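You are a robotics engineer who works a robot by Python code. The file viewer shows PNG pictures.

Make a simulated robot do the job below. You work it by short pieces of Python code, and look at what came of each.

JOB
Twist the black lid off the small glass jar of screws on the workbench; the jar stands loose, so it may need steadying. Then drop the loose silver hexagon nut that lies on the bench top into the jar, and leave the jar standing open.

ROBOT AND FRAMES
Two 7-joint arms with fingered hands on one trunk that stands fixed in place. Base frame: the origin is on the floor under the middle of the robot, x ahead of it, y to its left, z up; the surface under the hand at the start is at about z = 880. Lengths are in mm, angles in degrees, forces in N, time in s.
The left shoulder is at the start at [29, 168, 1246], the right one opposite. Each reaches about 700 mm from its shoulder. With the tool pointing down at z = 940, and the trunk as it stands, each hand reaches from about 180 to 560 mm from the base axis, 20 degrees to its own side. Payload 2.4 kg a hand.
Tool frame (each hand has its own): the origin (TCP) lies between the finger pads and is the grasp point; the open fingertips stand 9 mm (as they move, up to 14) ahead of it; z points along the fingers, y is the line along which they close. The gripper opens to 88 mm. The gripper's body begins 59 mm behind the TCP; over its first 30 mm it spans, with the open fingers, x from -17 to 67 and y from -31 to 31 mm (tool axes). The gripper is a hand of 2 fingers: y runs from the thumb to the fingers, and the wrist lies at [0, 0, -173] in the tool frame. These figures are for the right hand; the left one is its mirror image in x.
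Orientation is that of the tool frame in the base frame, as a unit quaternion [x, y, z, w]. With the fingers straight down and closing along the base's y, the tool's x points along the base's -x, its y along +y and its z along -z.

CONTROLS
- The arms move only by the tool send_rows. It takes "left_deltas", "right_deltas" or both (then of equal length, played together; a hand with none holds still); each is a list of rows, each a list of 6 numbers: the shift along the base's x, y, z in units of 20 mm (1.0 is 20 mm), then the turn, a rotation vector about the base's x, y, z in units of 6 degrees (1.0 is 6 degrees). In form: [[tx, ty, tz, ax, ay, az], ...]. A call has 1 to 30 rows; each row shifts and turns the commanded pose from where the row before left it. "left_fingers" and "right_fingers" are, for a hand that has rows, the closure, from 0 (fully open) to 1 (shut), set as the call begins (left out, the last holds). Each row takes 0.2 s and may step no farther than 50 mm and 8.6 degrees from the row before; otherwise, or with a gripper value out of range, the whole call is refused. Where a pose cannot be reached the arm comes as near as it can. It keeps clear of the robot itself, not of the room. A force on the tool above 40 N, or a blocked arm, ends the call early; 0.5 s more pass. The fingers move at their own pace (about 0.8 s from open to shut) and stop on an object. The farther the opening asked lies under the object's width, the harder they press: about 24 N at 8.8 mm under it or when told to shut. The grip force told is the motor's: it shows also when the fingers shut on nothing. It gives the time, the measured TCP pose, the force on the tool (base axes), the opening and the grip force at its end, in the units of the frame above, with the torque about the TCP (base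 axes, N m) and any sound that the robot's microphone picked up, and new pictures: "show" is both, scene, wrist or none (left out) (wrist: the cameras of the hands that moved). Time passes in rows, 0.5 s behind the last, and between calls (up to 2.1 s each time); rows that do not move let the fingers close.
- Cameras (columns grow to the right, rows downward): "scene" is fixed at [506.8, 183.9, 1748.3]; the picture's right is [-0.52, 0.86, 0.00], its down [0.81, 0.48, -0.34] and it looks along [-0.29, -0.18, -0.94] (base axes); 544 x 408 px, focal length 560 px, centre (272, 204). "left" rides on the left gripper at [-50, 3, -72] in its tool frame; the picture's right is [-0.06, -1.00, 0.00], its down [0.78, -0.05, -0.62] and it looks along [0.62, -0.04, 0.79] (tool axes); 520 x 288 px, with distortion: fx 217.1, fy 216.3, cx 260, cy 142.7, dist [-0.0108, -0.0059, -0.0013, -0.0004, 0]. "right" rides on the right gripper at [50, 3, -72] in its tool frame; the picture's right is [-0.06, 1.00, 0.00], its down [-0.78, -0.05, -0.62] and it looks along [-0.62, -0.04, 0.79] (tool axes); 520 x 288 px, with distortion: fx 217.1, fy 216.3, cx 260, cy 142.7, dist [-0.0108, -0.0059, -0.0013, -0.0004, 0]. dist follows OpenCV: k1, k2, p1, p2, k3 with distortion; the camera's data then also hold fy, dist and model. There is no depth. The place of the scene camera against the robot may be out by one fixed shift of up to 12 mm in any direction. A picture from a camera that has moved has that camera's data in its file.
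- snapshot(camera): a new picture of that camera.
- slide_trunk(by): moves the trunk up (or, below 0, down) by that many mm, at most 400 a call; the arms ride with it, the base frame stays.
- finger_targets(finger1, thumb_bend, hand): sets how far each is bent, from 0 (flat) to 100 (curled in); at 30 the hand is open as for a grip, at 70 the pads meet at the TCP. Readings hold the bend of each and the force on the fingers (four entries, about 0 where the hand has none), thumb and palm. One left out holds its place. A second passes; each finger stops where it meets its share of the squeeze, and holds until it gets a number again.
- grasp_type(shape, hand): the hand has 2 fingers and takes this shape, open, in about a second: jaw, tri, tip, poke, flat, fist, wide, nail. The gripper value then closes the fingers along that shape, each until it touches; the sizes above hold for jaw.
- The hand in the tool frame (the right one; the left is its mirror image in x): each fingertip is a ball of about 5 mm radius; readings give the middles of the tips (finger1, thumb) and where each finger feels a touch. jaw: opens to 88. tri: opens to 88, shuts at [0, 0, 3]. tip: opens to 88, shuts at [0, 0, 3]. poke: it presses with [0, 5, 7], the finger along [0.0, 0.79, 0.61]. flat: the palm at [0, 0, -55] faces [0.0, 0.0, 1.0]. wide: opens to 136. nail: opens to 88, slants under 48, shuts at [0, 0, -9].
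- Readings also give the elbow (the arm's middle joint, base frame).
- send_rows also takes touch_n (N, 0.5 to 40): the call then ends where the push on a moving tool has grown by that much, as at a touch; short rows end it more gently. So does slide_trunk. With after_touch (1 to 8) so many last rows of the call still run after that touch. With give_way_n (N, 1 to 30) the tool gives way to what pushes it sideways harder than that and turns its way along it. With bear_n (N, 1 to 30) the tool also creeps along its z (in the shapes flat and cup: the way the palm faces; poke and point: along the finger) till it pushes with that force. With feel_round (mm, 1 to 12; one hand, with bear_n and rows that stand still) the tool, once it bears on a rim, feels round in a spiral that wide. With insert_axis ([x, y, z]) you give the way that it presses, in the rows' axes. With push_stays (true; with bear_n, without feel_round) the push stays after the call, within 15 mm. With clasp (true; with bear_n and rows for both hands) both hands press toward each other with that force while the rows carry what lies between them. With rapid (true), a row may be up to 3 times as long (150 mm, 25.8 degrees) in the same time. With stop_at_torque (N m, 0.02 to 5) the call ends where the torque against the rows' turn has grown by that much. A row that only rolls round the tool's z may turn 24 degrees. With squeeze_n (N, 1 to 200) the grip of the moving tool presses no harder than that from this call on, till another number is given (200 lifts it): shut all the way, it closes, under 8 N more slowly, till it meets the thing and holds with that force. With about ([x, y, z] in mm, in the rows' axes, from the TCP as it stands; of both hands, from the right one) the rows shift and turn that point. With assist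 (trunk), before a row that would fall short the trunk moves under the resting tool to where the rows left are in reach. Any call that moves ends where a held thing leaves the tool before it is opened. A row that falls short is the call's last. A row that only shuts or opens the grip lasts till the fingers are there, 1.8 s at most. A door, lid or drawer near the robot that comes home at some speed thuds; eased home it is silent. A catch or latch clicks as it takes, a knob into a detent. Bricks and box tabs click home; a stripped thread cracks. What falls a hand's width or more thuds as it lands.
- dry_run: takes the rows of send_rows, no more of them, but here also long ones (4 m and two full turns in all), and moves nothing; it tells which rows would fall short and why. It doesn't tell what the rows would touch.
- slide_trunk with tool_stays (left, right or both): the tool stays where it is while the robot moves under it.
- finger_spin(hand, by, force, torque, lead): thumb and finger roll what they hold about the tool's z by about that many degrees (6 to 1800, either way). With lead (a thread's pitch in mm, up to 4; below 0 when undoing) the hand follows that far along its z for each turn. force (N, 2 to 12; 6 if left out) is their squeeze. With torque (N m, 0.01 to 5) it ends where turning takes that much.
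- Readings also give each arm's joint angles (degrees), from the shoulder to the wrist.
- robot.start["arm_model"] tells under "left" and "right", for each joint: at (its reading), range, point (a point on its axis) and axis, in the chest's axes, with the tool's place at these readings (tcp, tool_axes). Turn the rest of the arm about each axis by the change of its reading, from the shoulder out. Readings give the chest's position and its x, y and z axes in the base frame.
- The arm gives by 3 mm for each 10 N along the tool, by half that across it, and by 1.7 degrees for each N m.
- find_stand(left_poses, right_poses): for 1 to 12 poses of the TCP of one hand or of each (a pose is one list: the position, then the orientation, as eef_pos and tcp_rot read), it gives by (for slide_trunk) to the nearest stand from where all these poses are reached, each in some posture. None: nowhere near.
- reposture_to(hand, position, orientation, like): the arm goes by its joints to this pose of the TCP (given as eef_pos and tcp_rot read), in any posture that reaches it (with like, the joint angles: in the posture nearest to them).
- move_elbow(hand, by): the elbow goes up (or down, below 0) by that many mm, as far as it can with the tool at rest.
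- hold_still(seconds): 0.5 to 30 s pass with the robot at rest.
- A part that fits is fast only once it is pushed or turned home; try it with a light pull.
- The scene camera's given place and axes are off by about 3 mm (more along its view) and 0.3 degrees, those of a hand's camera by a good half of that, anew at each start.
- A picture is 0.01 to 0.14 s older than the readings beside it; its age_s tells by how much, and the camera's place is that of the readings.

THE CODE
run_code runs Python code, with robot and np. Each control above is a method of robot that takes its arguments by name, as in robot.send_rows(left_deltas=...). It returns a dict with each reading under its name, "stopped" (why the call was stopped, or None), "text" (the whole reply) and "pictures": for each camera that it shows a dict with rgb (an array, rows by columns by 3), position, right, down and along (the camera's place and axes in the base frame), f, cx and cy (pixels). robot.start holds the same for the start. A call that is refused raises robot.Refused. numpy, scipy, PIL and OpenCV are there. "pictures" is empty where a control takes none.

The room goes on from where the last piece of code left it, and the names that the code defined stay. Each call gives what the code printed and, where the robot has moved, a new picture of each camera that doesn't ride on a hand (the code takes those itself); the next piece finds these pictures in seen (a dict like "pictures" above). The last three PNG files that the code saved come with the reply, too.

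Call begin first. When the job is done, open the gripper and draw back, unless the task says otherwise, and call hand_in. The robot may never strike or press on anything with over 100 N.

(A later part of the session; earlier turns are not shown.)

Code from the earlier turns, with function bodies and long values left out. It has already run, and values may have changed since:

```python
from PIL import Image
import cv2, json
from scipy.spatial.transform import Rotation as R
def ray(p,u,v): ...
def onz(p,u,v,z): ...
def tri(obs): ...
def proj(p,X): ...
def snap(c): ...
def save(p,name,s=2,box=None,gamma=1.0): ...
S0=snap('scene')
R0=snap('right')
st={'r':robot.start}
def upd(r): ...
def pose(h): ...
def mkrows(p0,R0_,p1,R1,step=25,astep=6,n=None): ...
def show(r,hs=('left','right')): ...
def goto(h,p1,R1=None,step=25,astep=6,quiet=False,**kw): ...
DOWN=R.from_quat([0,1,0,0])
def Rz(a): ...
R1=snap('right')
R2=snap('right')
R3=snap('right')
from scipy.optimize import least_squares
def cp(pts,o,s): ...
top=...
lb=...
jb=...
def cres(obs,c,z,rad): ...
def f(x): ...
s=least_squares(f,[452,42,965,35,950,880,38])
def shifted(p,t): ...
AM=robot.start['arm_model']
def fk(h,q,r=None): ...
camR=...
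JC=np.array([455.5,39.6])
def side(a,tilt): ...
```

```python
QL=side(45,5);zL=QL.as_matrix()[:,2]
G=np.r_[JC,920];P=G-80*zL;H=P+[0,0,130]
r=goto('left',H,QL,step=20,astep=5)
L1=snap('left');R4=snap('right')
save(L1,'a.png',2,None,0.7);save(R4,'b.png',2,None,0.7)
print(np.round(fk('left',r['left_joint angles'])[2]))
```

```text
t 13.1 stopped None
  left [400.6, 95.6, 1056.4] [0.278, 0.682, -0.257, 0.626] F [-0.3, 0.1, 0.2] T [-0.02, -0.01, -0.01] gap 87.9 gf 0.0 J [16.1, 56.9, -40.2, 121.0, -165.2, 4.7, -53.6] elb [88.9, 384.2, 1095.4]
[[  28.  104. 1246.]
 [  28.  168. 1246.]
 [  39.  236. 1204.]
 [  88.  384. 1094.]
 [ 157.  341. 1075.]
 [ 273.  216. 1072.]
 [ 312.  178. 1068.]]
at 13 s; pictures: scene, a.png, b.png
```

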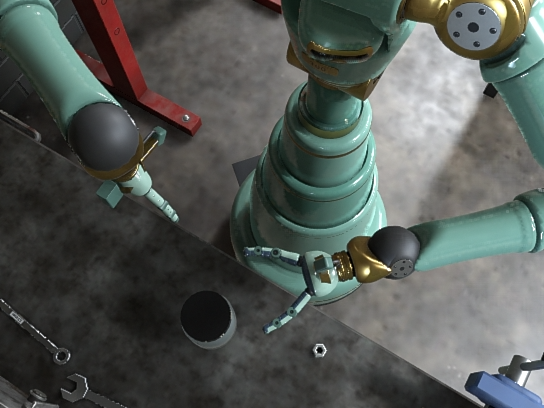

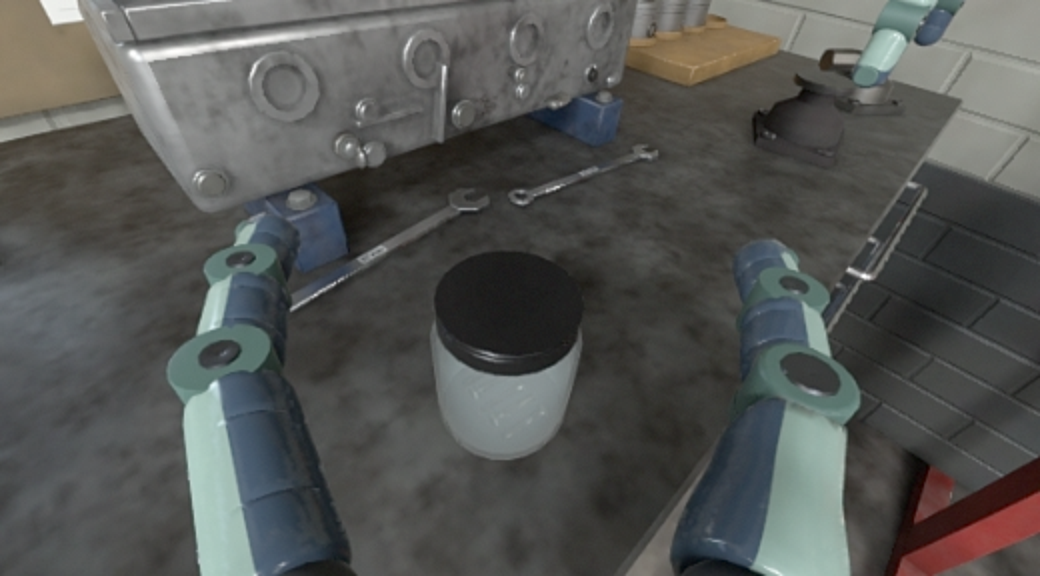

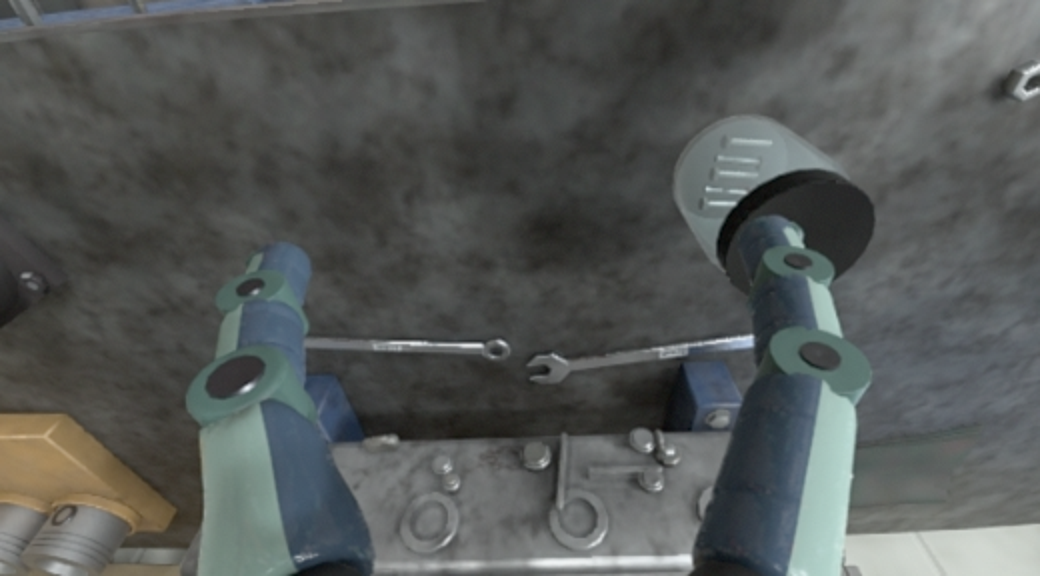

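```python
def overlay(p,circs,name,s=4,box=None,gamma=0.7,pts=()):
    a=(255*(p['rgb']/255.)**gamma).astype(np.uint8)
    a=cv2.resize(a,None,fx=s,fy=s,interpolation=cv2.INTER_CUBIC)
    th=np.linspace(0,2*np.pi,48,endpoint=False)
    for (c,z,rad) in circs:
        uv=proj(p,np.stack([c[0]+rad*np.cos(th),c[1]+rad*np.sin(th),0*th+z],1))*s
        for u,v in uv: cv2.circle(a,(int(u),int(v)),1,(255,0,0),-1)
    for X in pts:
        u,v=proj(p,X)[0]*s; cv2.circle(a,(int(u),int(v)),3,(255,255,0),-1)
    im=Image.fromarray(a)
    if box: im=im.crop([b*s for b in box])
    im.save(name)
jm=[(JC,974,34),(JC,959.5,34),(JC,884,36.3),(JC,945,38.5)]
overlay(L1,jm,'a.png',6,(190,110,320,245))
p0,Q0=pose('left')
print(robot.dry_run(left_deltas=mkrows(p0,Q0,P,QL,10)+mkrows(P,QL,G,QL,10))['text'])
r=goto('left',P+[0,0,40],QL,step=10)
L2=snap('left')
overlay(L2,jm,'b.png',3)
```

```text
every row is in reach
left fingertips at the last pose, as now bent (base frame): [[490.0, 71.0, 920.0], [419.0, 2.0, 920.0]]
t 15.9 stopped None
  left [397.0, 93.8, 967.7] [0.286, 0.679, -0.261, 0.623] F [-0.1, 1.0, -0.3] T [-0.03, 0.0, -0.05] gap 87.9 gf 0.1 J [14.5, 50.8, -48.7, 104.9, -151.4, -10.2, -76.3] elb [86.6, 364.0, 1071.6]
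at 16 s; pictures: scene, a.png, b.png
```

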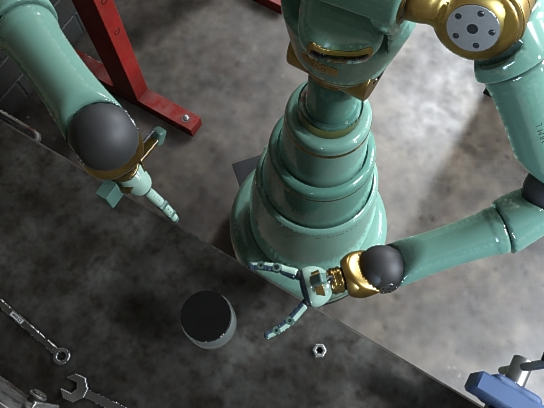

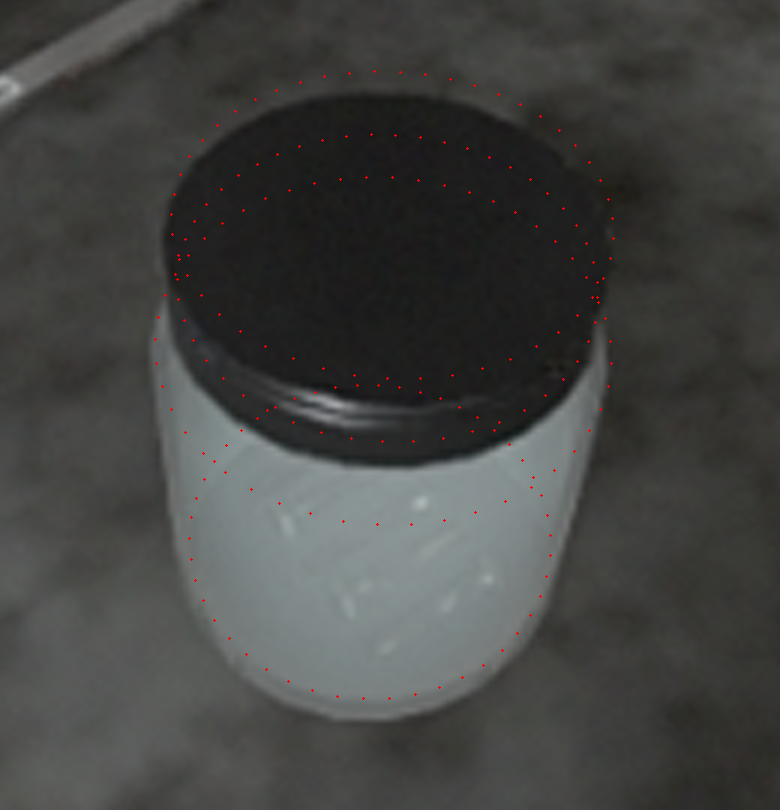

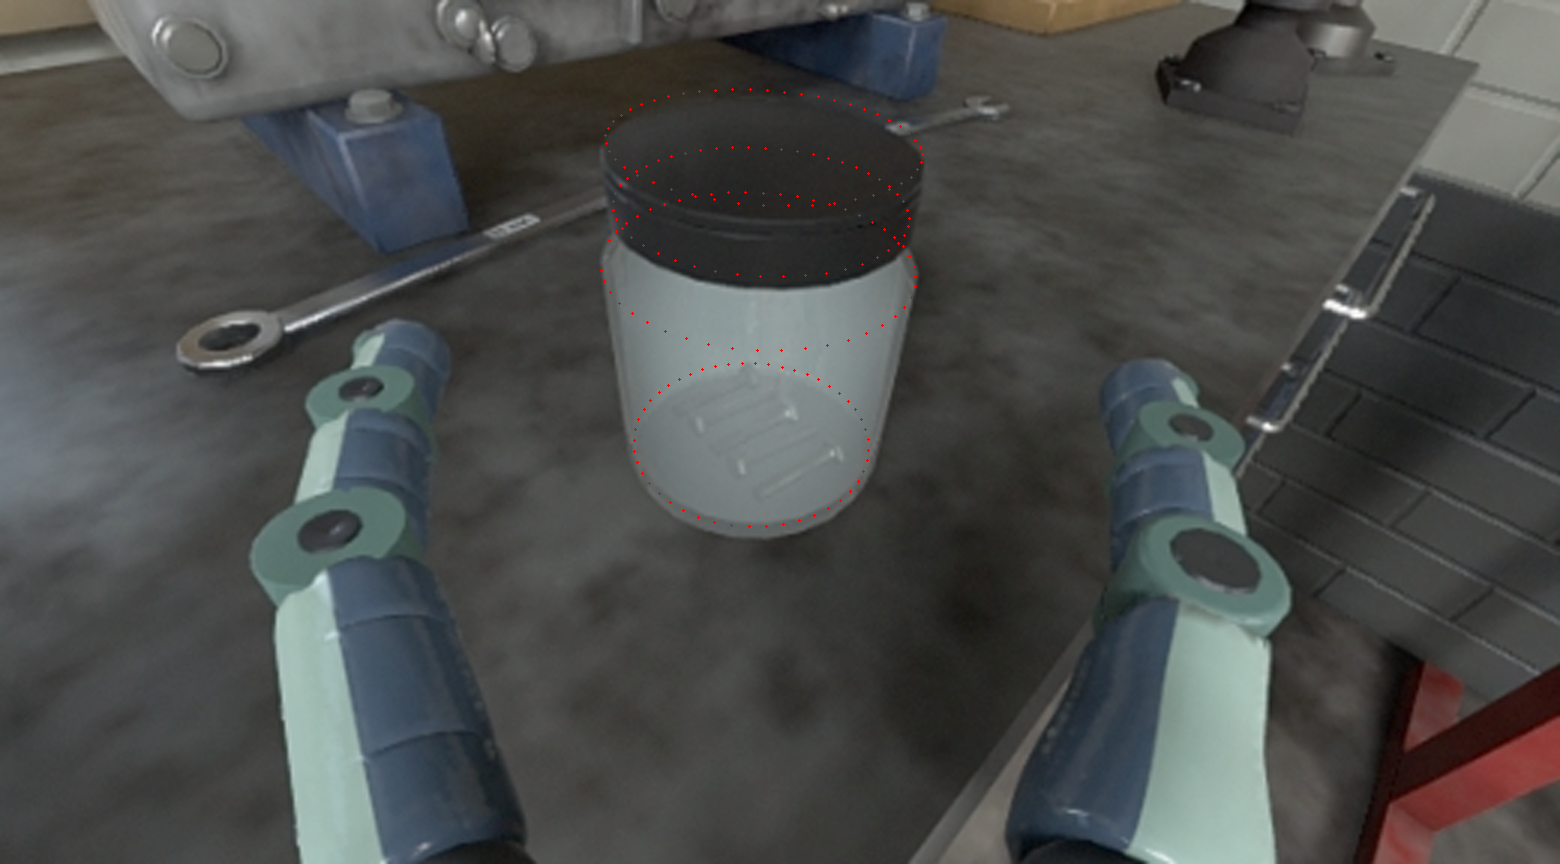

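```python
for a,b in [((103,130),(227.5,232)),((116,137),(235.8,236.7)),((123,152),(237.2,243.7))]:
    print(tri([(shifted(S0,[353.8,-52.5,1218.9]),*a),(shifted(S0,[318.8,29,960.9]),*b)]))
print('fingertip',tri([(shifted(S0,[353.8,-52.5,1218.9]),40+797/5,865/5),(shifted(S0,[318.8,29,960.9]),180+605/6,140+660/6)]))
print('wrist',tri([(shifted(S0,[353.8,-52.5,1218.9]),40+365/5,240/5),(shifted(S0,[318.8,29,960.9]),180+398/6,140+290/6)]))
topL=[(L1,cp([(164,240),(200,160),(290,106),(390,92),(490,112),(575,170),(609,245)],(190,110),6)),(L2,cp([(601,155),(640,115),(750,95),(860,112),(922,165)],(0,0),3))]
lbL=[(L1,cp([(190,375),(270,440),(390,467),(500,447),(575,385)],(190,110),6)),(L2,cp([(640,258),(700,280),(775,289),(850,278),(900,252)],(0,0),3))]
jbL=[(L1,cp([(210,630),(280,698),(370,721),(460,700),(535,630)],(190,110),6)),(L2,cp([(645,490),(690,524),(757,538),(820,523),(865,485)],(0,0),3))]
def f2(x): return np.r_[cres(topL,x[:2],x[2],x[3]),cres(lbL,x[:2],x[4],x[3]),cres(jbL,x[:2],x[5],x[6])]
s=least_squares(f2,[452,42,965,35,950,880,38]);print(s.x,np.round(s.fun,1))
s=least_squares(lambda x:np.r_[f(x),f2(x)],[452,42,965,35,950,880,38]);print(s.x,np.round(s.fun,1))
```

```text
(array([35.20441943, -3.76684306, 98.90350446]), [np.float64(0.11061367408491098), np.float64(0.11061367408493013)])
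(array([34.12021347,  8.04424584, 95.59272131]), [np.float64(0.06003510737744459), np.float64(0.06003510737741314)])
(array([36.12835886,  9.60920468, 71.22615492]), [np.float64(0.14177345002918534), np.float64(0.14177345002916922)])
fingertip (array([-4.86386787, 53.79217119, -5.40633113]), [np.float64(0.2129331897391822), np.float64(0.21293318973921777)])
wrist (array([ -3.86031143,   3.61419771, 174.8275189 ]), [np.float64(0.8158733545976833), np.float64(0.8158733545977017)])
[451.7566412   43.56206905 974.37799098  33.40311117 959.76911083
 886.090337    35.92681629] [ 0.7  0.2 -0.1 -0.  -0.  -0.3 -0.4  0.5 -1.8  0.4  0.9 -0.3  0.8  0.
 -0.4 -0.1 -0.3  0.5  0.   0.1 -0.4 -0.  -0.7 -0.3  0.  -0.   0.2 -0.1
 -0.1  0.3  0.   0.7]
[455.42820343  40.58285566 972.46774986  34.26998862 958.6962966
 883.2312412   36.83253653] [ 1.2  1.6  2.   2.1  1.4  0.6 -0.2 -0.8 -0.7  0.5 -0.9 -0.   0.3 -0.7
  0.3  0.5  0.6  0.4 -0.1 -1.  -0.9  0.7 -0.8 -1.2 -1.3 -1.2 -1.7 -1.
 -1.7 -1.9 -2.  -2.5 -2.  -1.5 -1.3 -0.8 -1.7 -1.6 -1.2 -0.7 -1.1  0.5
 -2.  -2.7 -1.2  1.8 -0.  -0.5 -1.2  0.3 -1.7 -3.1 -3.2 -2.6 -1.5 -0.1
  0.3 -1.7  1.4  2.2  0.5  1.9  2.5  2.7  2.7  1.5  1.6  1.8  2.2  1.5
  1.3  0.1  1.7  2.5  2.3  1.7  0.5  1.1  1.9  1.6  1.8]
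at 16 s; pictures: none, as the robot has not moved
```

```python
JC=np.array([454.5,41.0])
G=np.r_[JC,926];P=G-80*zL
r=goto('left',P,QL,step=10,touch_n=5)
r=goto('left',G-42*zL,QL,step=8,touch_n=4)
L3=snap('left');R5=snap('right')
jm=[(JC,972.5,34),(JC,958.5,34),(JC,882,36.5),(JC,945,38.3)]
overlay(L3,jm,'a.png',3)
overlay(R5,jm,'b.png',4,(300,0,520,200))
```

```text
t 17.6 stopped None
  left [396.4, 99.2, 934.1] [0.282, 0.68, -0.258, 0.626] F [-0.5, -0.8, -0.8] T [-0.01, -0.02, 0.02] gap 87.9 gf 0.1 J [16.8, 48.8, -54.9, 96.7, -147.0, -17.2, -81.5] elb [94.1, 352.3, 1063.9]
t 19.7 stopped None
  left [426.4, 69.5, 928.4] [0.28, 0.683, -0.262, 0.622] F [0.1, 0.8, -0.2] T [-0.05, 0.02, 0.03] gap 87.9 gf 0.0 J [24.3, 42.4, -59.7, 90.3, -144.3, -15.4, -82.7] elb [120.8, 333.6, 1050.3]
at 20 s; pictures: scene, a.png, b.png
```

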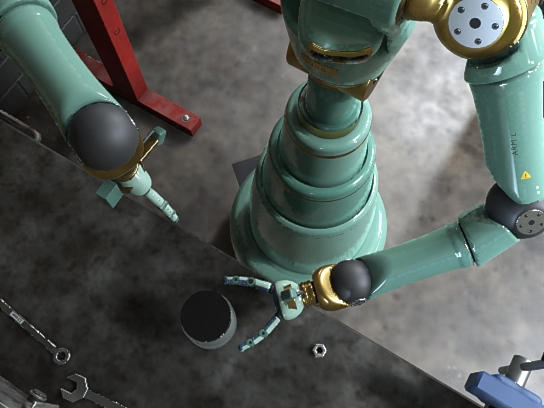

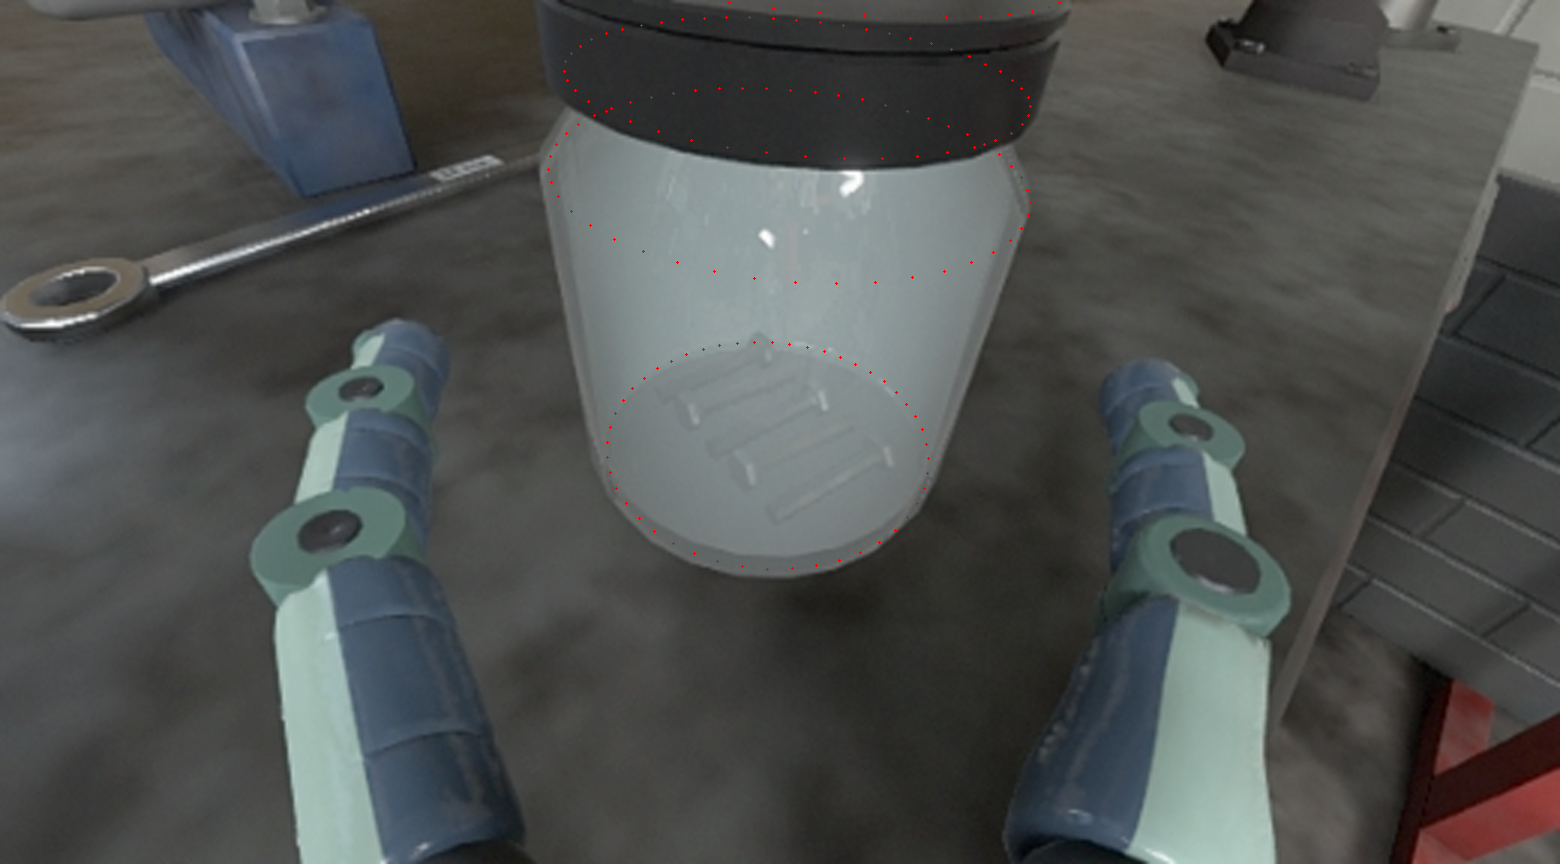

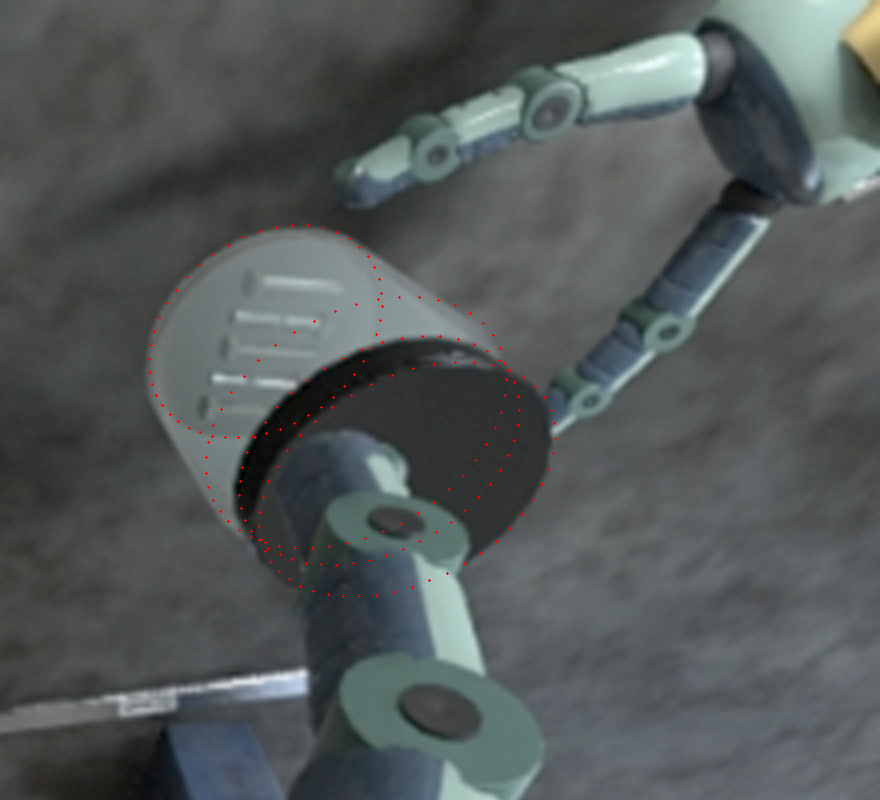

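```python
r=upd(robot.send_rows(left_deltas=[[0]*6]*2));show(r,('left',))
r=goto('left',G,QL,step=5,touch_n=3)
r=upd(robot.send_rows(left_deltas=[[0]*6]*2));show(r,('left',))
L4=snap('left');R6=snap('right')
overlay(L4,jm,'a.png',3)
overlay(R6,jm,'b.png',4,(300,0,520,200))
save(snap('scene'),'c.png',6,(160,250,330,380),0.7)
```

```text
t 20.2 stopped None
  left [426.2, 69.7, 928.5] [0.279, 0.683, -0.261, 0.623] F [0.3, 0.4, -1.2] T [0.01, -0.01, -0.03] gap 87.9 gf 0.0 J [24.3, 42.5, -59.7, 90.3, -144.3, -15.4, -82.7] elb [120.8, 333.6, 1050.3]
t 22.5 stopped None
  left [454.1, 42.0, 925.7] [0.284, 0.684, -0.256, 0.621] F [-1.2, -0.1, -0.5] T [-0.02, -0.01, 0.0] gap 87.9 gf 0.0 J [30.5, 36.0, -63.6, 83.2, -141.4, -14.2, -85.0] elb [150.4, 308.5, 1045.7]
t 23.1 stopped None
  left [454.6, 41.7, 925.8] [0.284, 0.684, -0.256, 0.621] F [0.2, 0.4, 0.8] T [0.01, 0.02, 0.05] gap 87.9 gf 0.0 J [30.6, 35.9, -63.7, 83.1, -141.5, -14.3, -85.0] elb [148.4, 309.3, 1047.1]
at 23 s; pictures: scene, a.png, b.png, c.png
```

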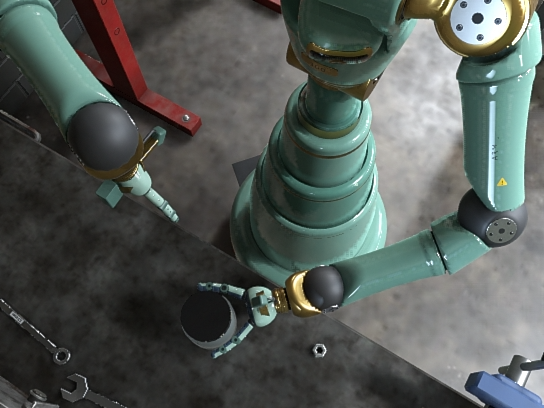

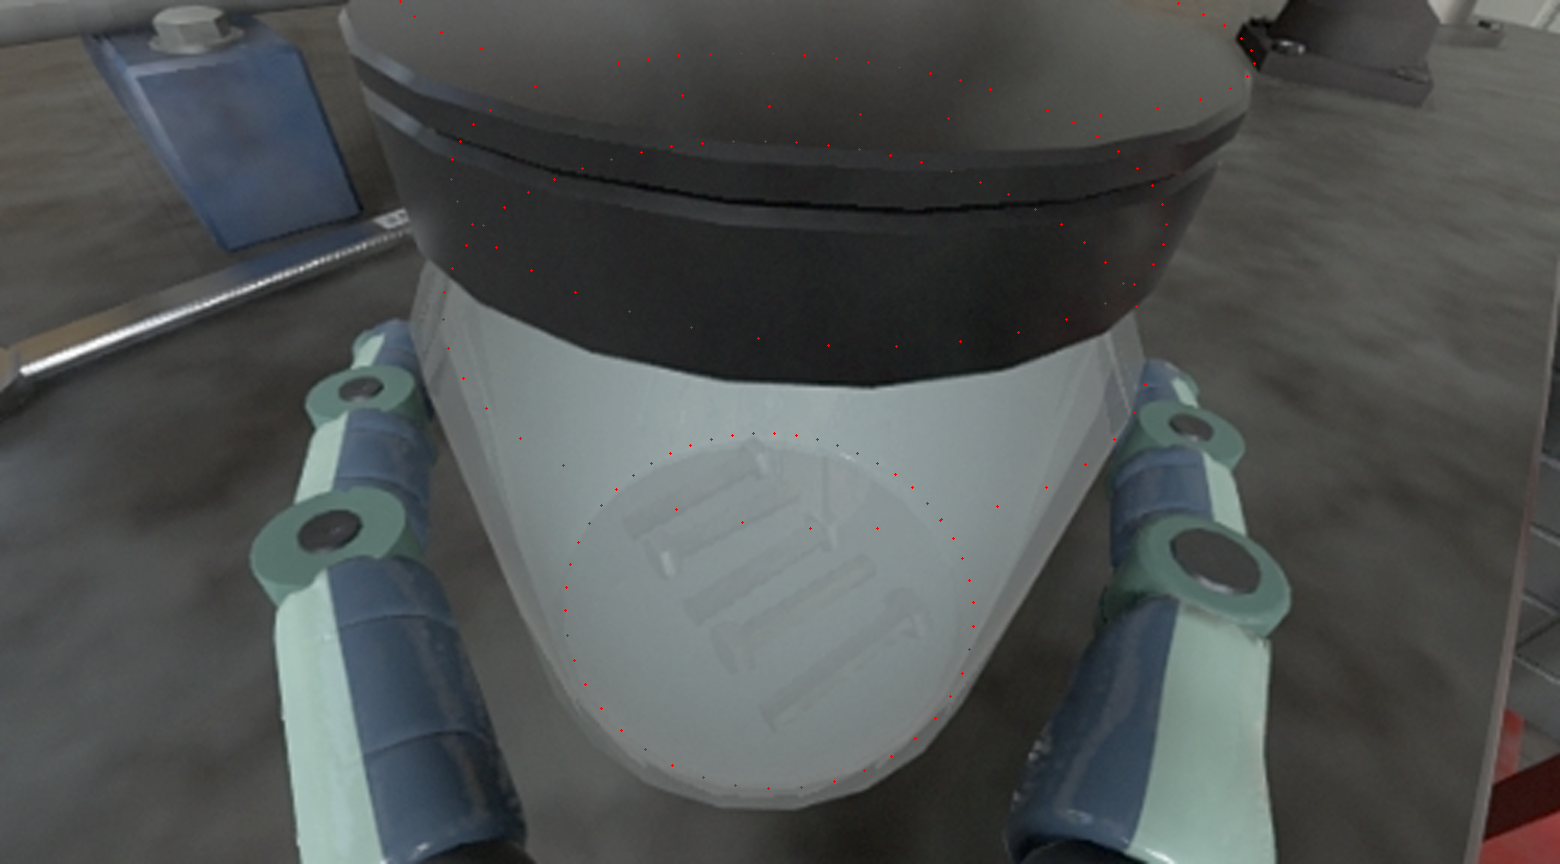

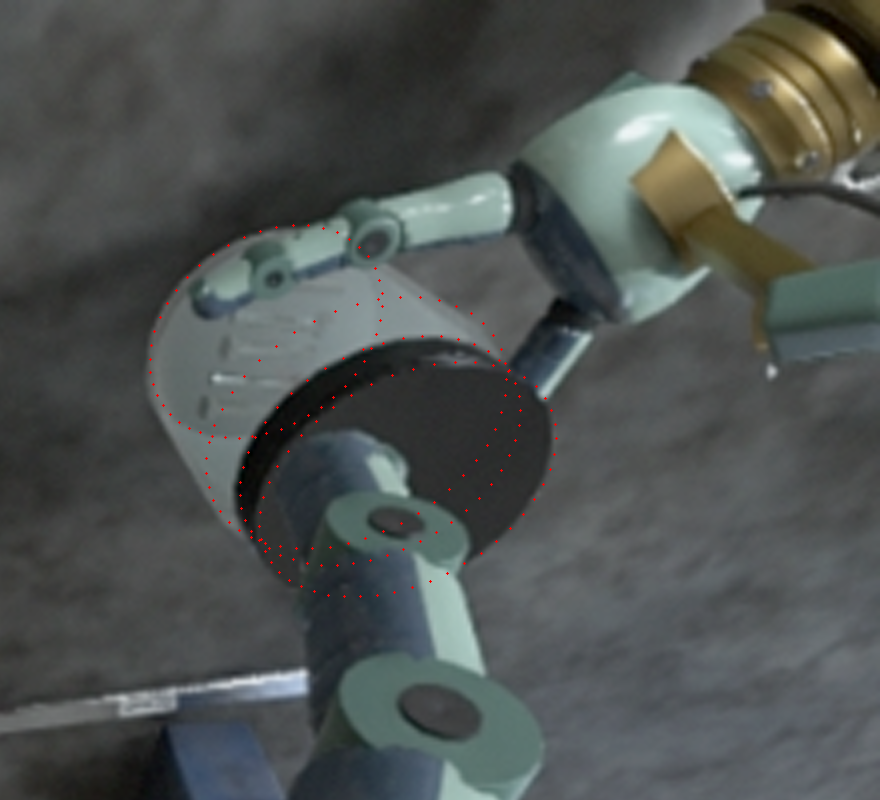

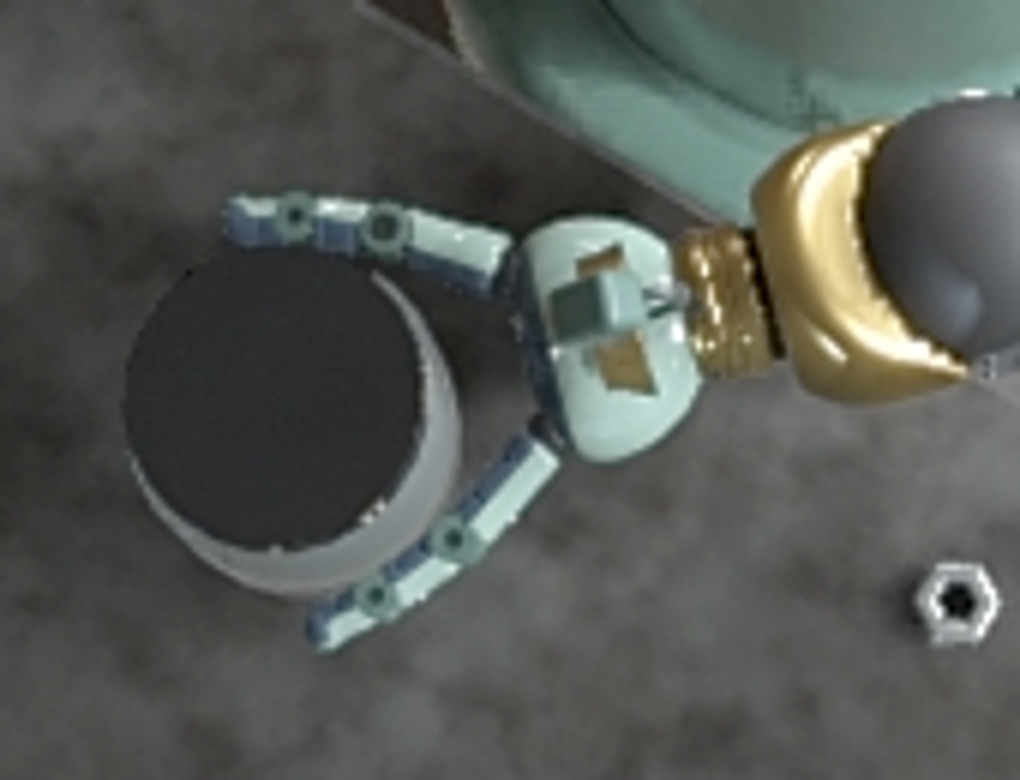

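```python
r=upd(robot.send_rows(left_deltas=[[0]*6]*6,left_fingers=1.0,squeeze_n=6))
print('\n'.join(l for l in r['text'].split('\n') if not l.startswith('right')))
L5=snap('left');R7=snap('right')
overlay(L5,jm,'a.png',2)
overlay(R7,jm,'b.png',4,(300,0,520,200))
save(snap('scene'),'c.png',6,(160,250,330,380),0.7)
```

```text
t: 25.3
left_eef_pos: [454.5, 41.7, 925.7]
left_tcp_rot: [0.284, 0.684, -0.256, 0.621]
left_ft_force: [-0.3, -1.1, 0.3]
left_mean force: [0.11, -0.17, 0.24]
left_torque: [0.04, -0.02, 0.01]
left_finger_gap: 70.5
left_gripper_force: 6.1
left_shape: jaw
left_bend: [39.0, 38.0]
left_finger forces: [5.6, 0.0, 0.0, 0.0, 5.8, 0.0]
left_fingertips: [[-0.2, 39.9, 3.5], [0.8, -40.9, 4.7]]
left_touch: [[0.4, 37.1, 2.5], [-0.5, -36.7, 3.9]]
left_joint angles: [30.6, 35.9, -63.7, 83.1, -141.5, -14.3, -85.0]
left_elbow: [148.4, 309.3, 1047.1]
left joints allow a turn about the tool's z of: [100.0, -280.0]
trunk travel left (down, up): [-475.0, 375.0]
chest position: [14.7, -0.7, 1245.3]
chest axes: [[0.9992, 0.0, -0.04], [0.0, 1.0, -0.0001], [0.04, 0.0001, 0.9992]]
at 25 s; pictures: scene, a.png, b.png, c.png
```

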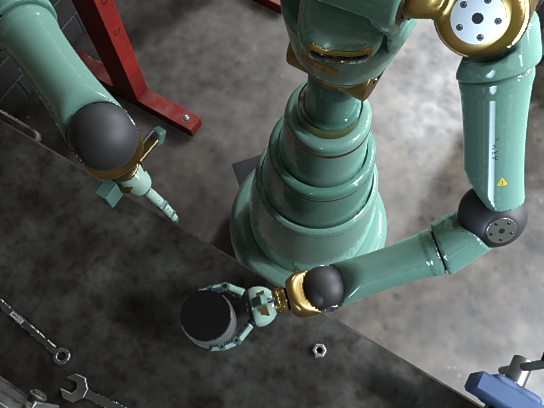

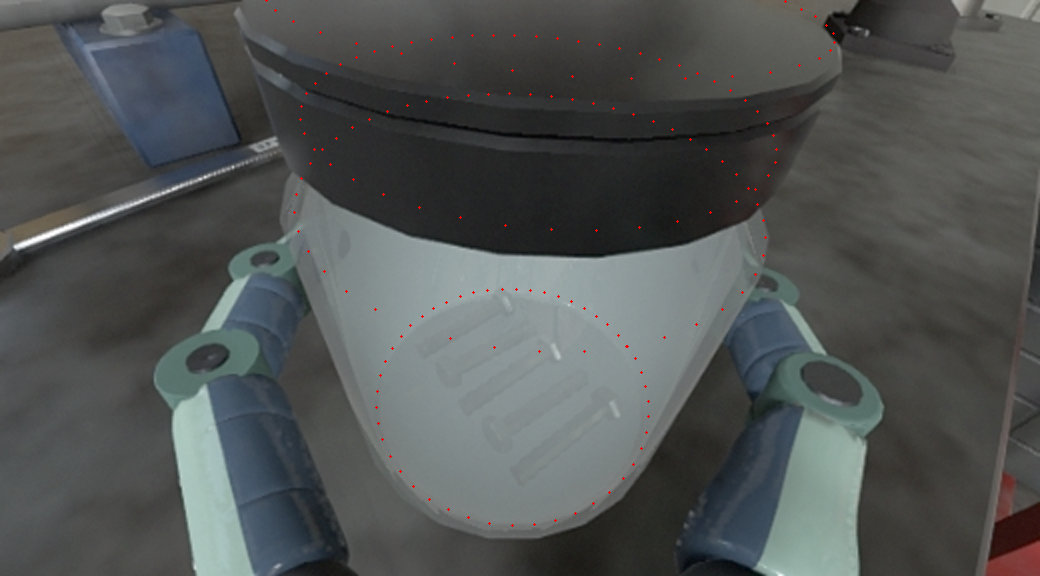

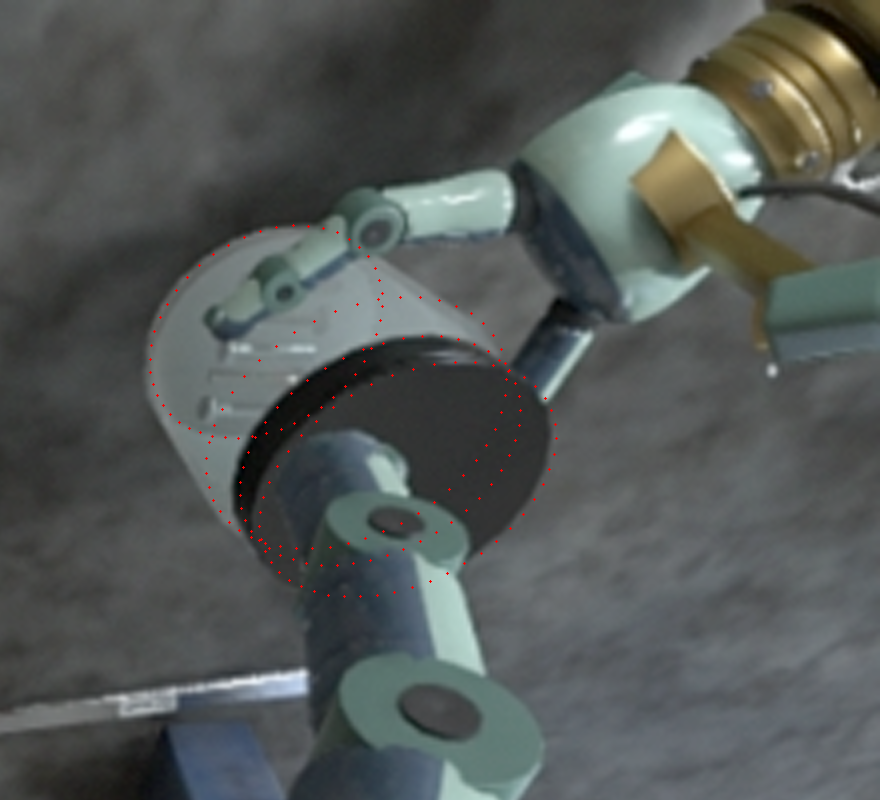

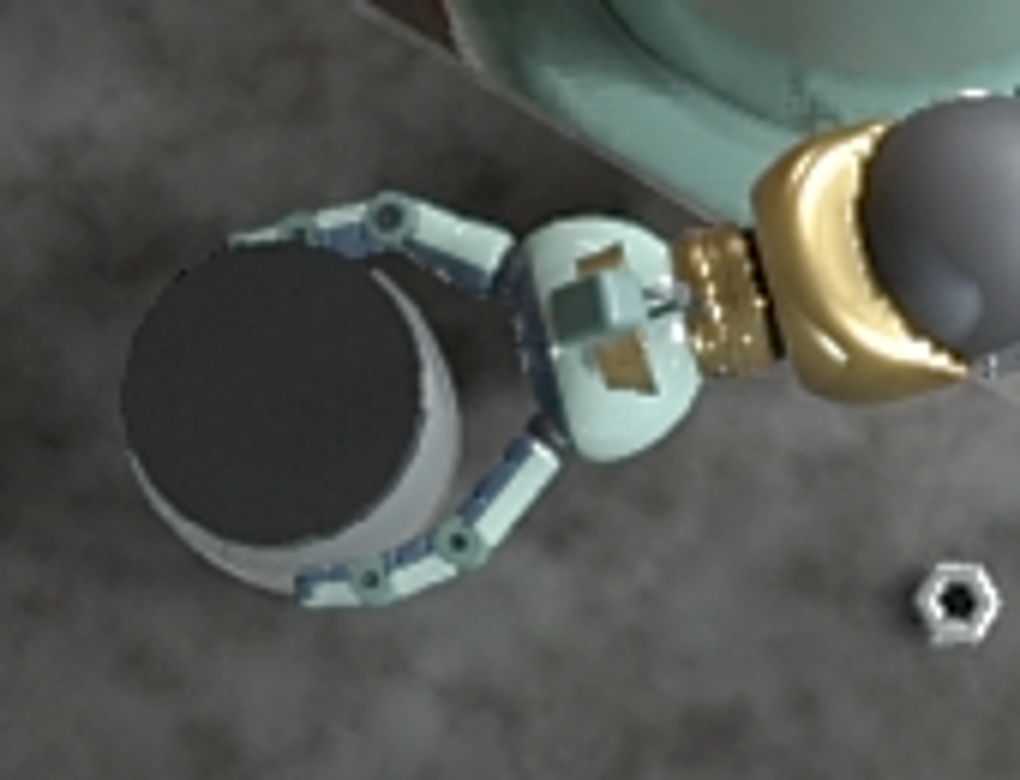

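```python
def txt(r,h): print('\n'.join(l for l in r['text'].split('\n') if not l.startswith('left' if h=='right' else 'right') and not l.startswith(('trunk','chest'))))
r=upd(robot.send_rows(left_deltas=[[0]*6]*5,left_fingers=1.0,squeeze_n=200))
txt(r,'left')
L6=snap('left');overlay(L6,jm,'a.png',2)
QR=Rz(-95)*DOWN
p0,Q0=pose('right')
A=np.r_[JC,1060];B=np.r_[JC,968]
rows=mkrows(p0,Q0,A,QR,25,8)+mkrows(A,QR,B,QR,25)
print(robot.dry_run(right_deltas=rows)['text'])
rows2=rows+[[0,0,0,0,0,3]]*6
print(robot.dry_run(right_deltas=rows2)['text'])
```

```text
t: 26.4
left_eef_pos: [454.5, 41.6, 925.7]
left_tcp_rot: [0.284, 0.684, -0.256, 0.621]
left_ft_force: [0.4, 0.4, 0.3]
left_mean force: [-0.05, -0.48, -0.03]
left_torque: [0.02, 0.0, 0.0]
left_finger_gap: 65.8
left_gripper_force: 23.7
left_shape: jaw
left_bend: [39.0, 43.0]
left_finger forces: [24.3, 0.1, 0.0, 0.0, 24.6, 0.0]
left_fingertips: [[0.1, 39.4, 4.5], [0.0, -39.1, 4.0]]
left_touch: [[0.1, 37.3, 3.4], [0.6, -36.0, 3.8]]
left_joint angles: [30.6, 35.9, -63.7, 83.1, -141.5, -14.3, -85.0]
left_elbow: [149.9, 306.4, 1047.0]
left joints allow a turn about the tool's z of: [100.0, -280.0]
every row is in reach
right fingertips at the last pose, as now bent (base frame): [[502.0, 38.0, 964.0], [403.0, 47.0, 965.0]]
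every row is in reach
right fingertips at the last pose, as now bent (base frame): [[442.0, 90.0, 964.0], [464.0, -7.0, 965.0]]
at 26 s; pictures: scene, a.png
```

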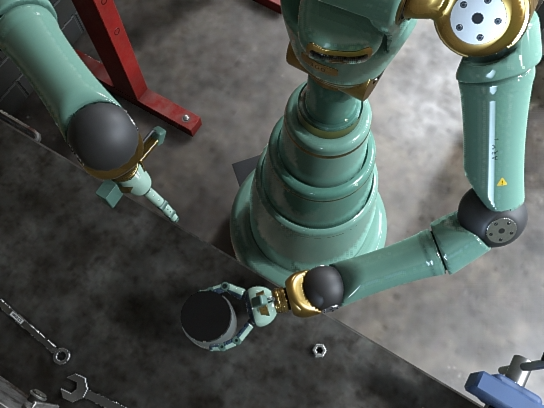

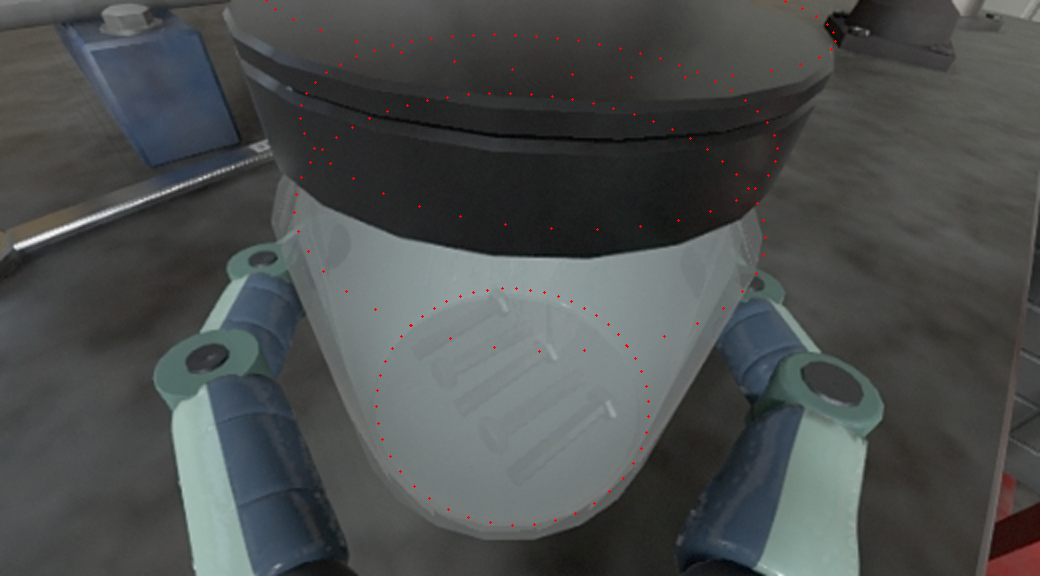

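```python
r=goto('right',[JC[0],JC[1],1075],Rz(-10)*DOWN,step=20)
R8=snap('right')
r=goto('right',[JC[0],JC[1],1050],QR,step=20)
R9=snap('right')
overlay(R8,jm,'a.png',6,(190,0,340,150));overlay(R9,jm,'b.png',6,(190,0,340,150))
```

```text
t 28.5 stopped None
  right [454.5, 43.1, 1076.0] [0.088, 0.996, -0.003, -0.001] F [0.7, 0.8, -0.8] T [0.02, -0.03, 0.01] gap 88.2 gf 0.1 J [91.0, 4.0, -87.1, 64.0, 87.7, -92.2, -20.0] elb [299.6, -161.4, 1241.0]
t 31.9 stopped None
  right [453.8, 41.0, 1049.6] [0.738, 0.675, 0.003, 0.002] F [0.0, -0.3, -0.5] T [0.01, 0.01, 0.0] gap 88.2 gf 0.0 J [88.8, 5.0, -88.5, 65.4, 86.0, -89.3, 65.4] elb [300.8, -165.1, 1228.0]
at 32 s; pictures: scene, a.png, b.png
```

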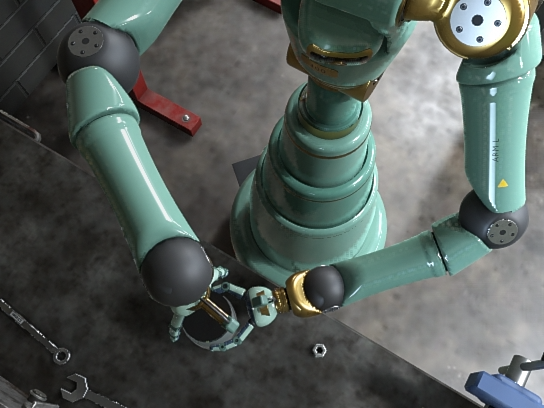

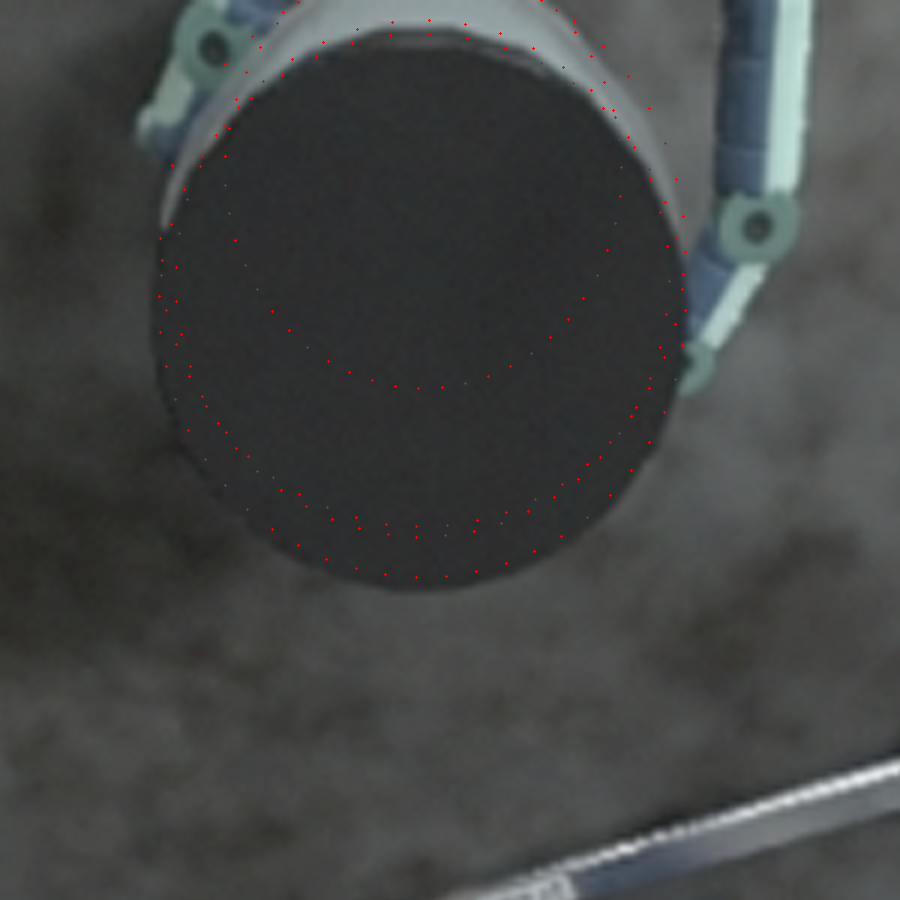

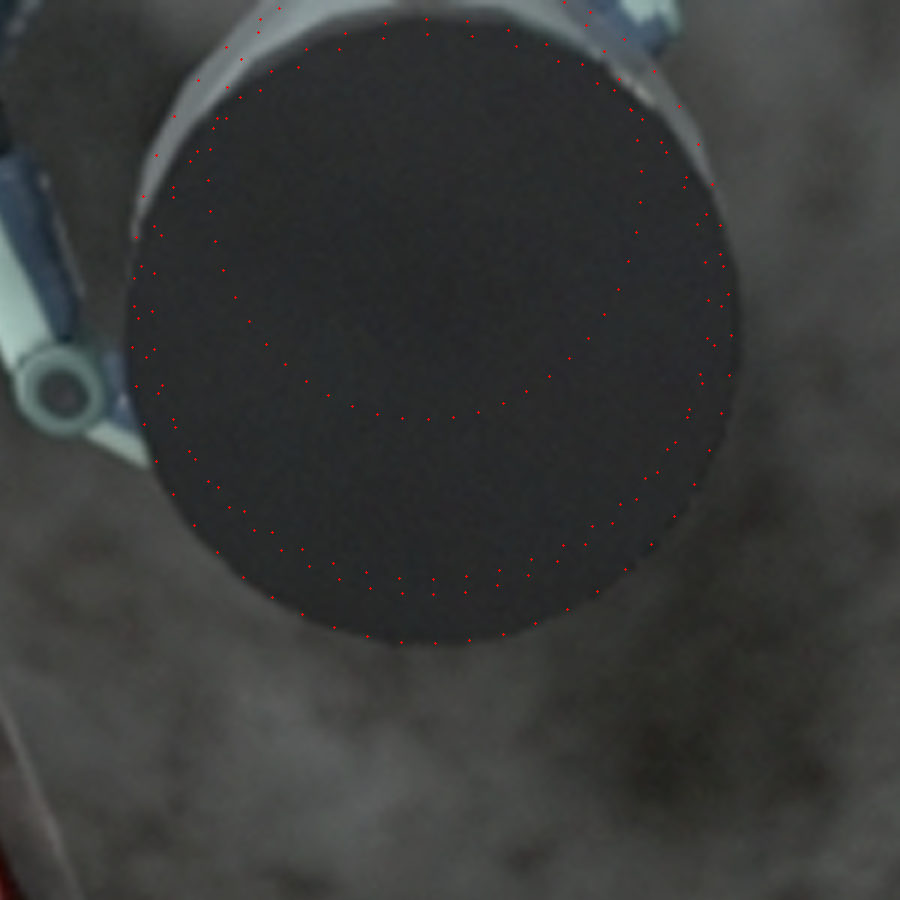

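```python
LC=np.array([455.0,41.2])
r=goto('right',[*LC,1000],QR,step=10,touch_n=4)
r=goto('right',[*LC,968.5],QR,step=5,touch_n=3)
r=upd(robot.send_rows(right_deltas=[[0]*6]*2));txt(r,'right')
La=snap('left');Ra=snap('right')
overlay(La,jm,'a.png',2);overlay(Ra,jm,'b.png',2)
```

```text
t 34.3 stopped None
  right [455.2, 40.8, 1000.4] [0.737, 0.676, -0.001, 0.001] F [0.0, -0.6, -0.6] T [-0.02, 0.01, -0.03] gap 88.2 gf 0.0 J [83.2, 3.5, -90.5, 61.5, 82.4, -84.8, 63.3] elb [301.9, -160.0, 1199.6]
t 36.2 stopped None
  right [454.1, 40.5, 968.0] [0.737, 0.676, -0.001, 0.001] F [0.6, -0.3, -0.3] T [-0.01, 0.03, -0.04] gap 88.2 gf 0.1 J [79.6, 2.3, -91.7, 58.5, 80.2, -81.7, 62.0] elb [294.1, -150.3, 1184.1]
t: 36.7
right_eef_pos: [454.0, 40.7, 967.7]
right_tcp_rot: [0.737, 0.676, -0.001, 0.001]
right_ft_force: [1.1, 0.1, 0.5]
right_mean force: [-0.05, 0.08, -0.41]
right_torque: [0.01, 0.02, -0.04]
right_finger_gap: 88.2
right_gripper_force: 0.1
right_shape: jaw
right_bend: [30.0, 30.0]
right_finger forces: [0.0, 0.0, 0.0, 0.0, 0.1, 0.0]
right_fingertips: [[-0.5, 49.0, 4.5], [0.5, -50.2, 3.4]]
right_joint angles: [79.6, 2.3, -91.7, 58.4, 80.1, -81.6, 62.0]
right_elbow: [294.1, -150.3, 1184.1]
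right joints allow a turn about the tool's z of: [110.0, -230.0]
at 37 s; pictures: scene, a.png, b.png
```

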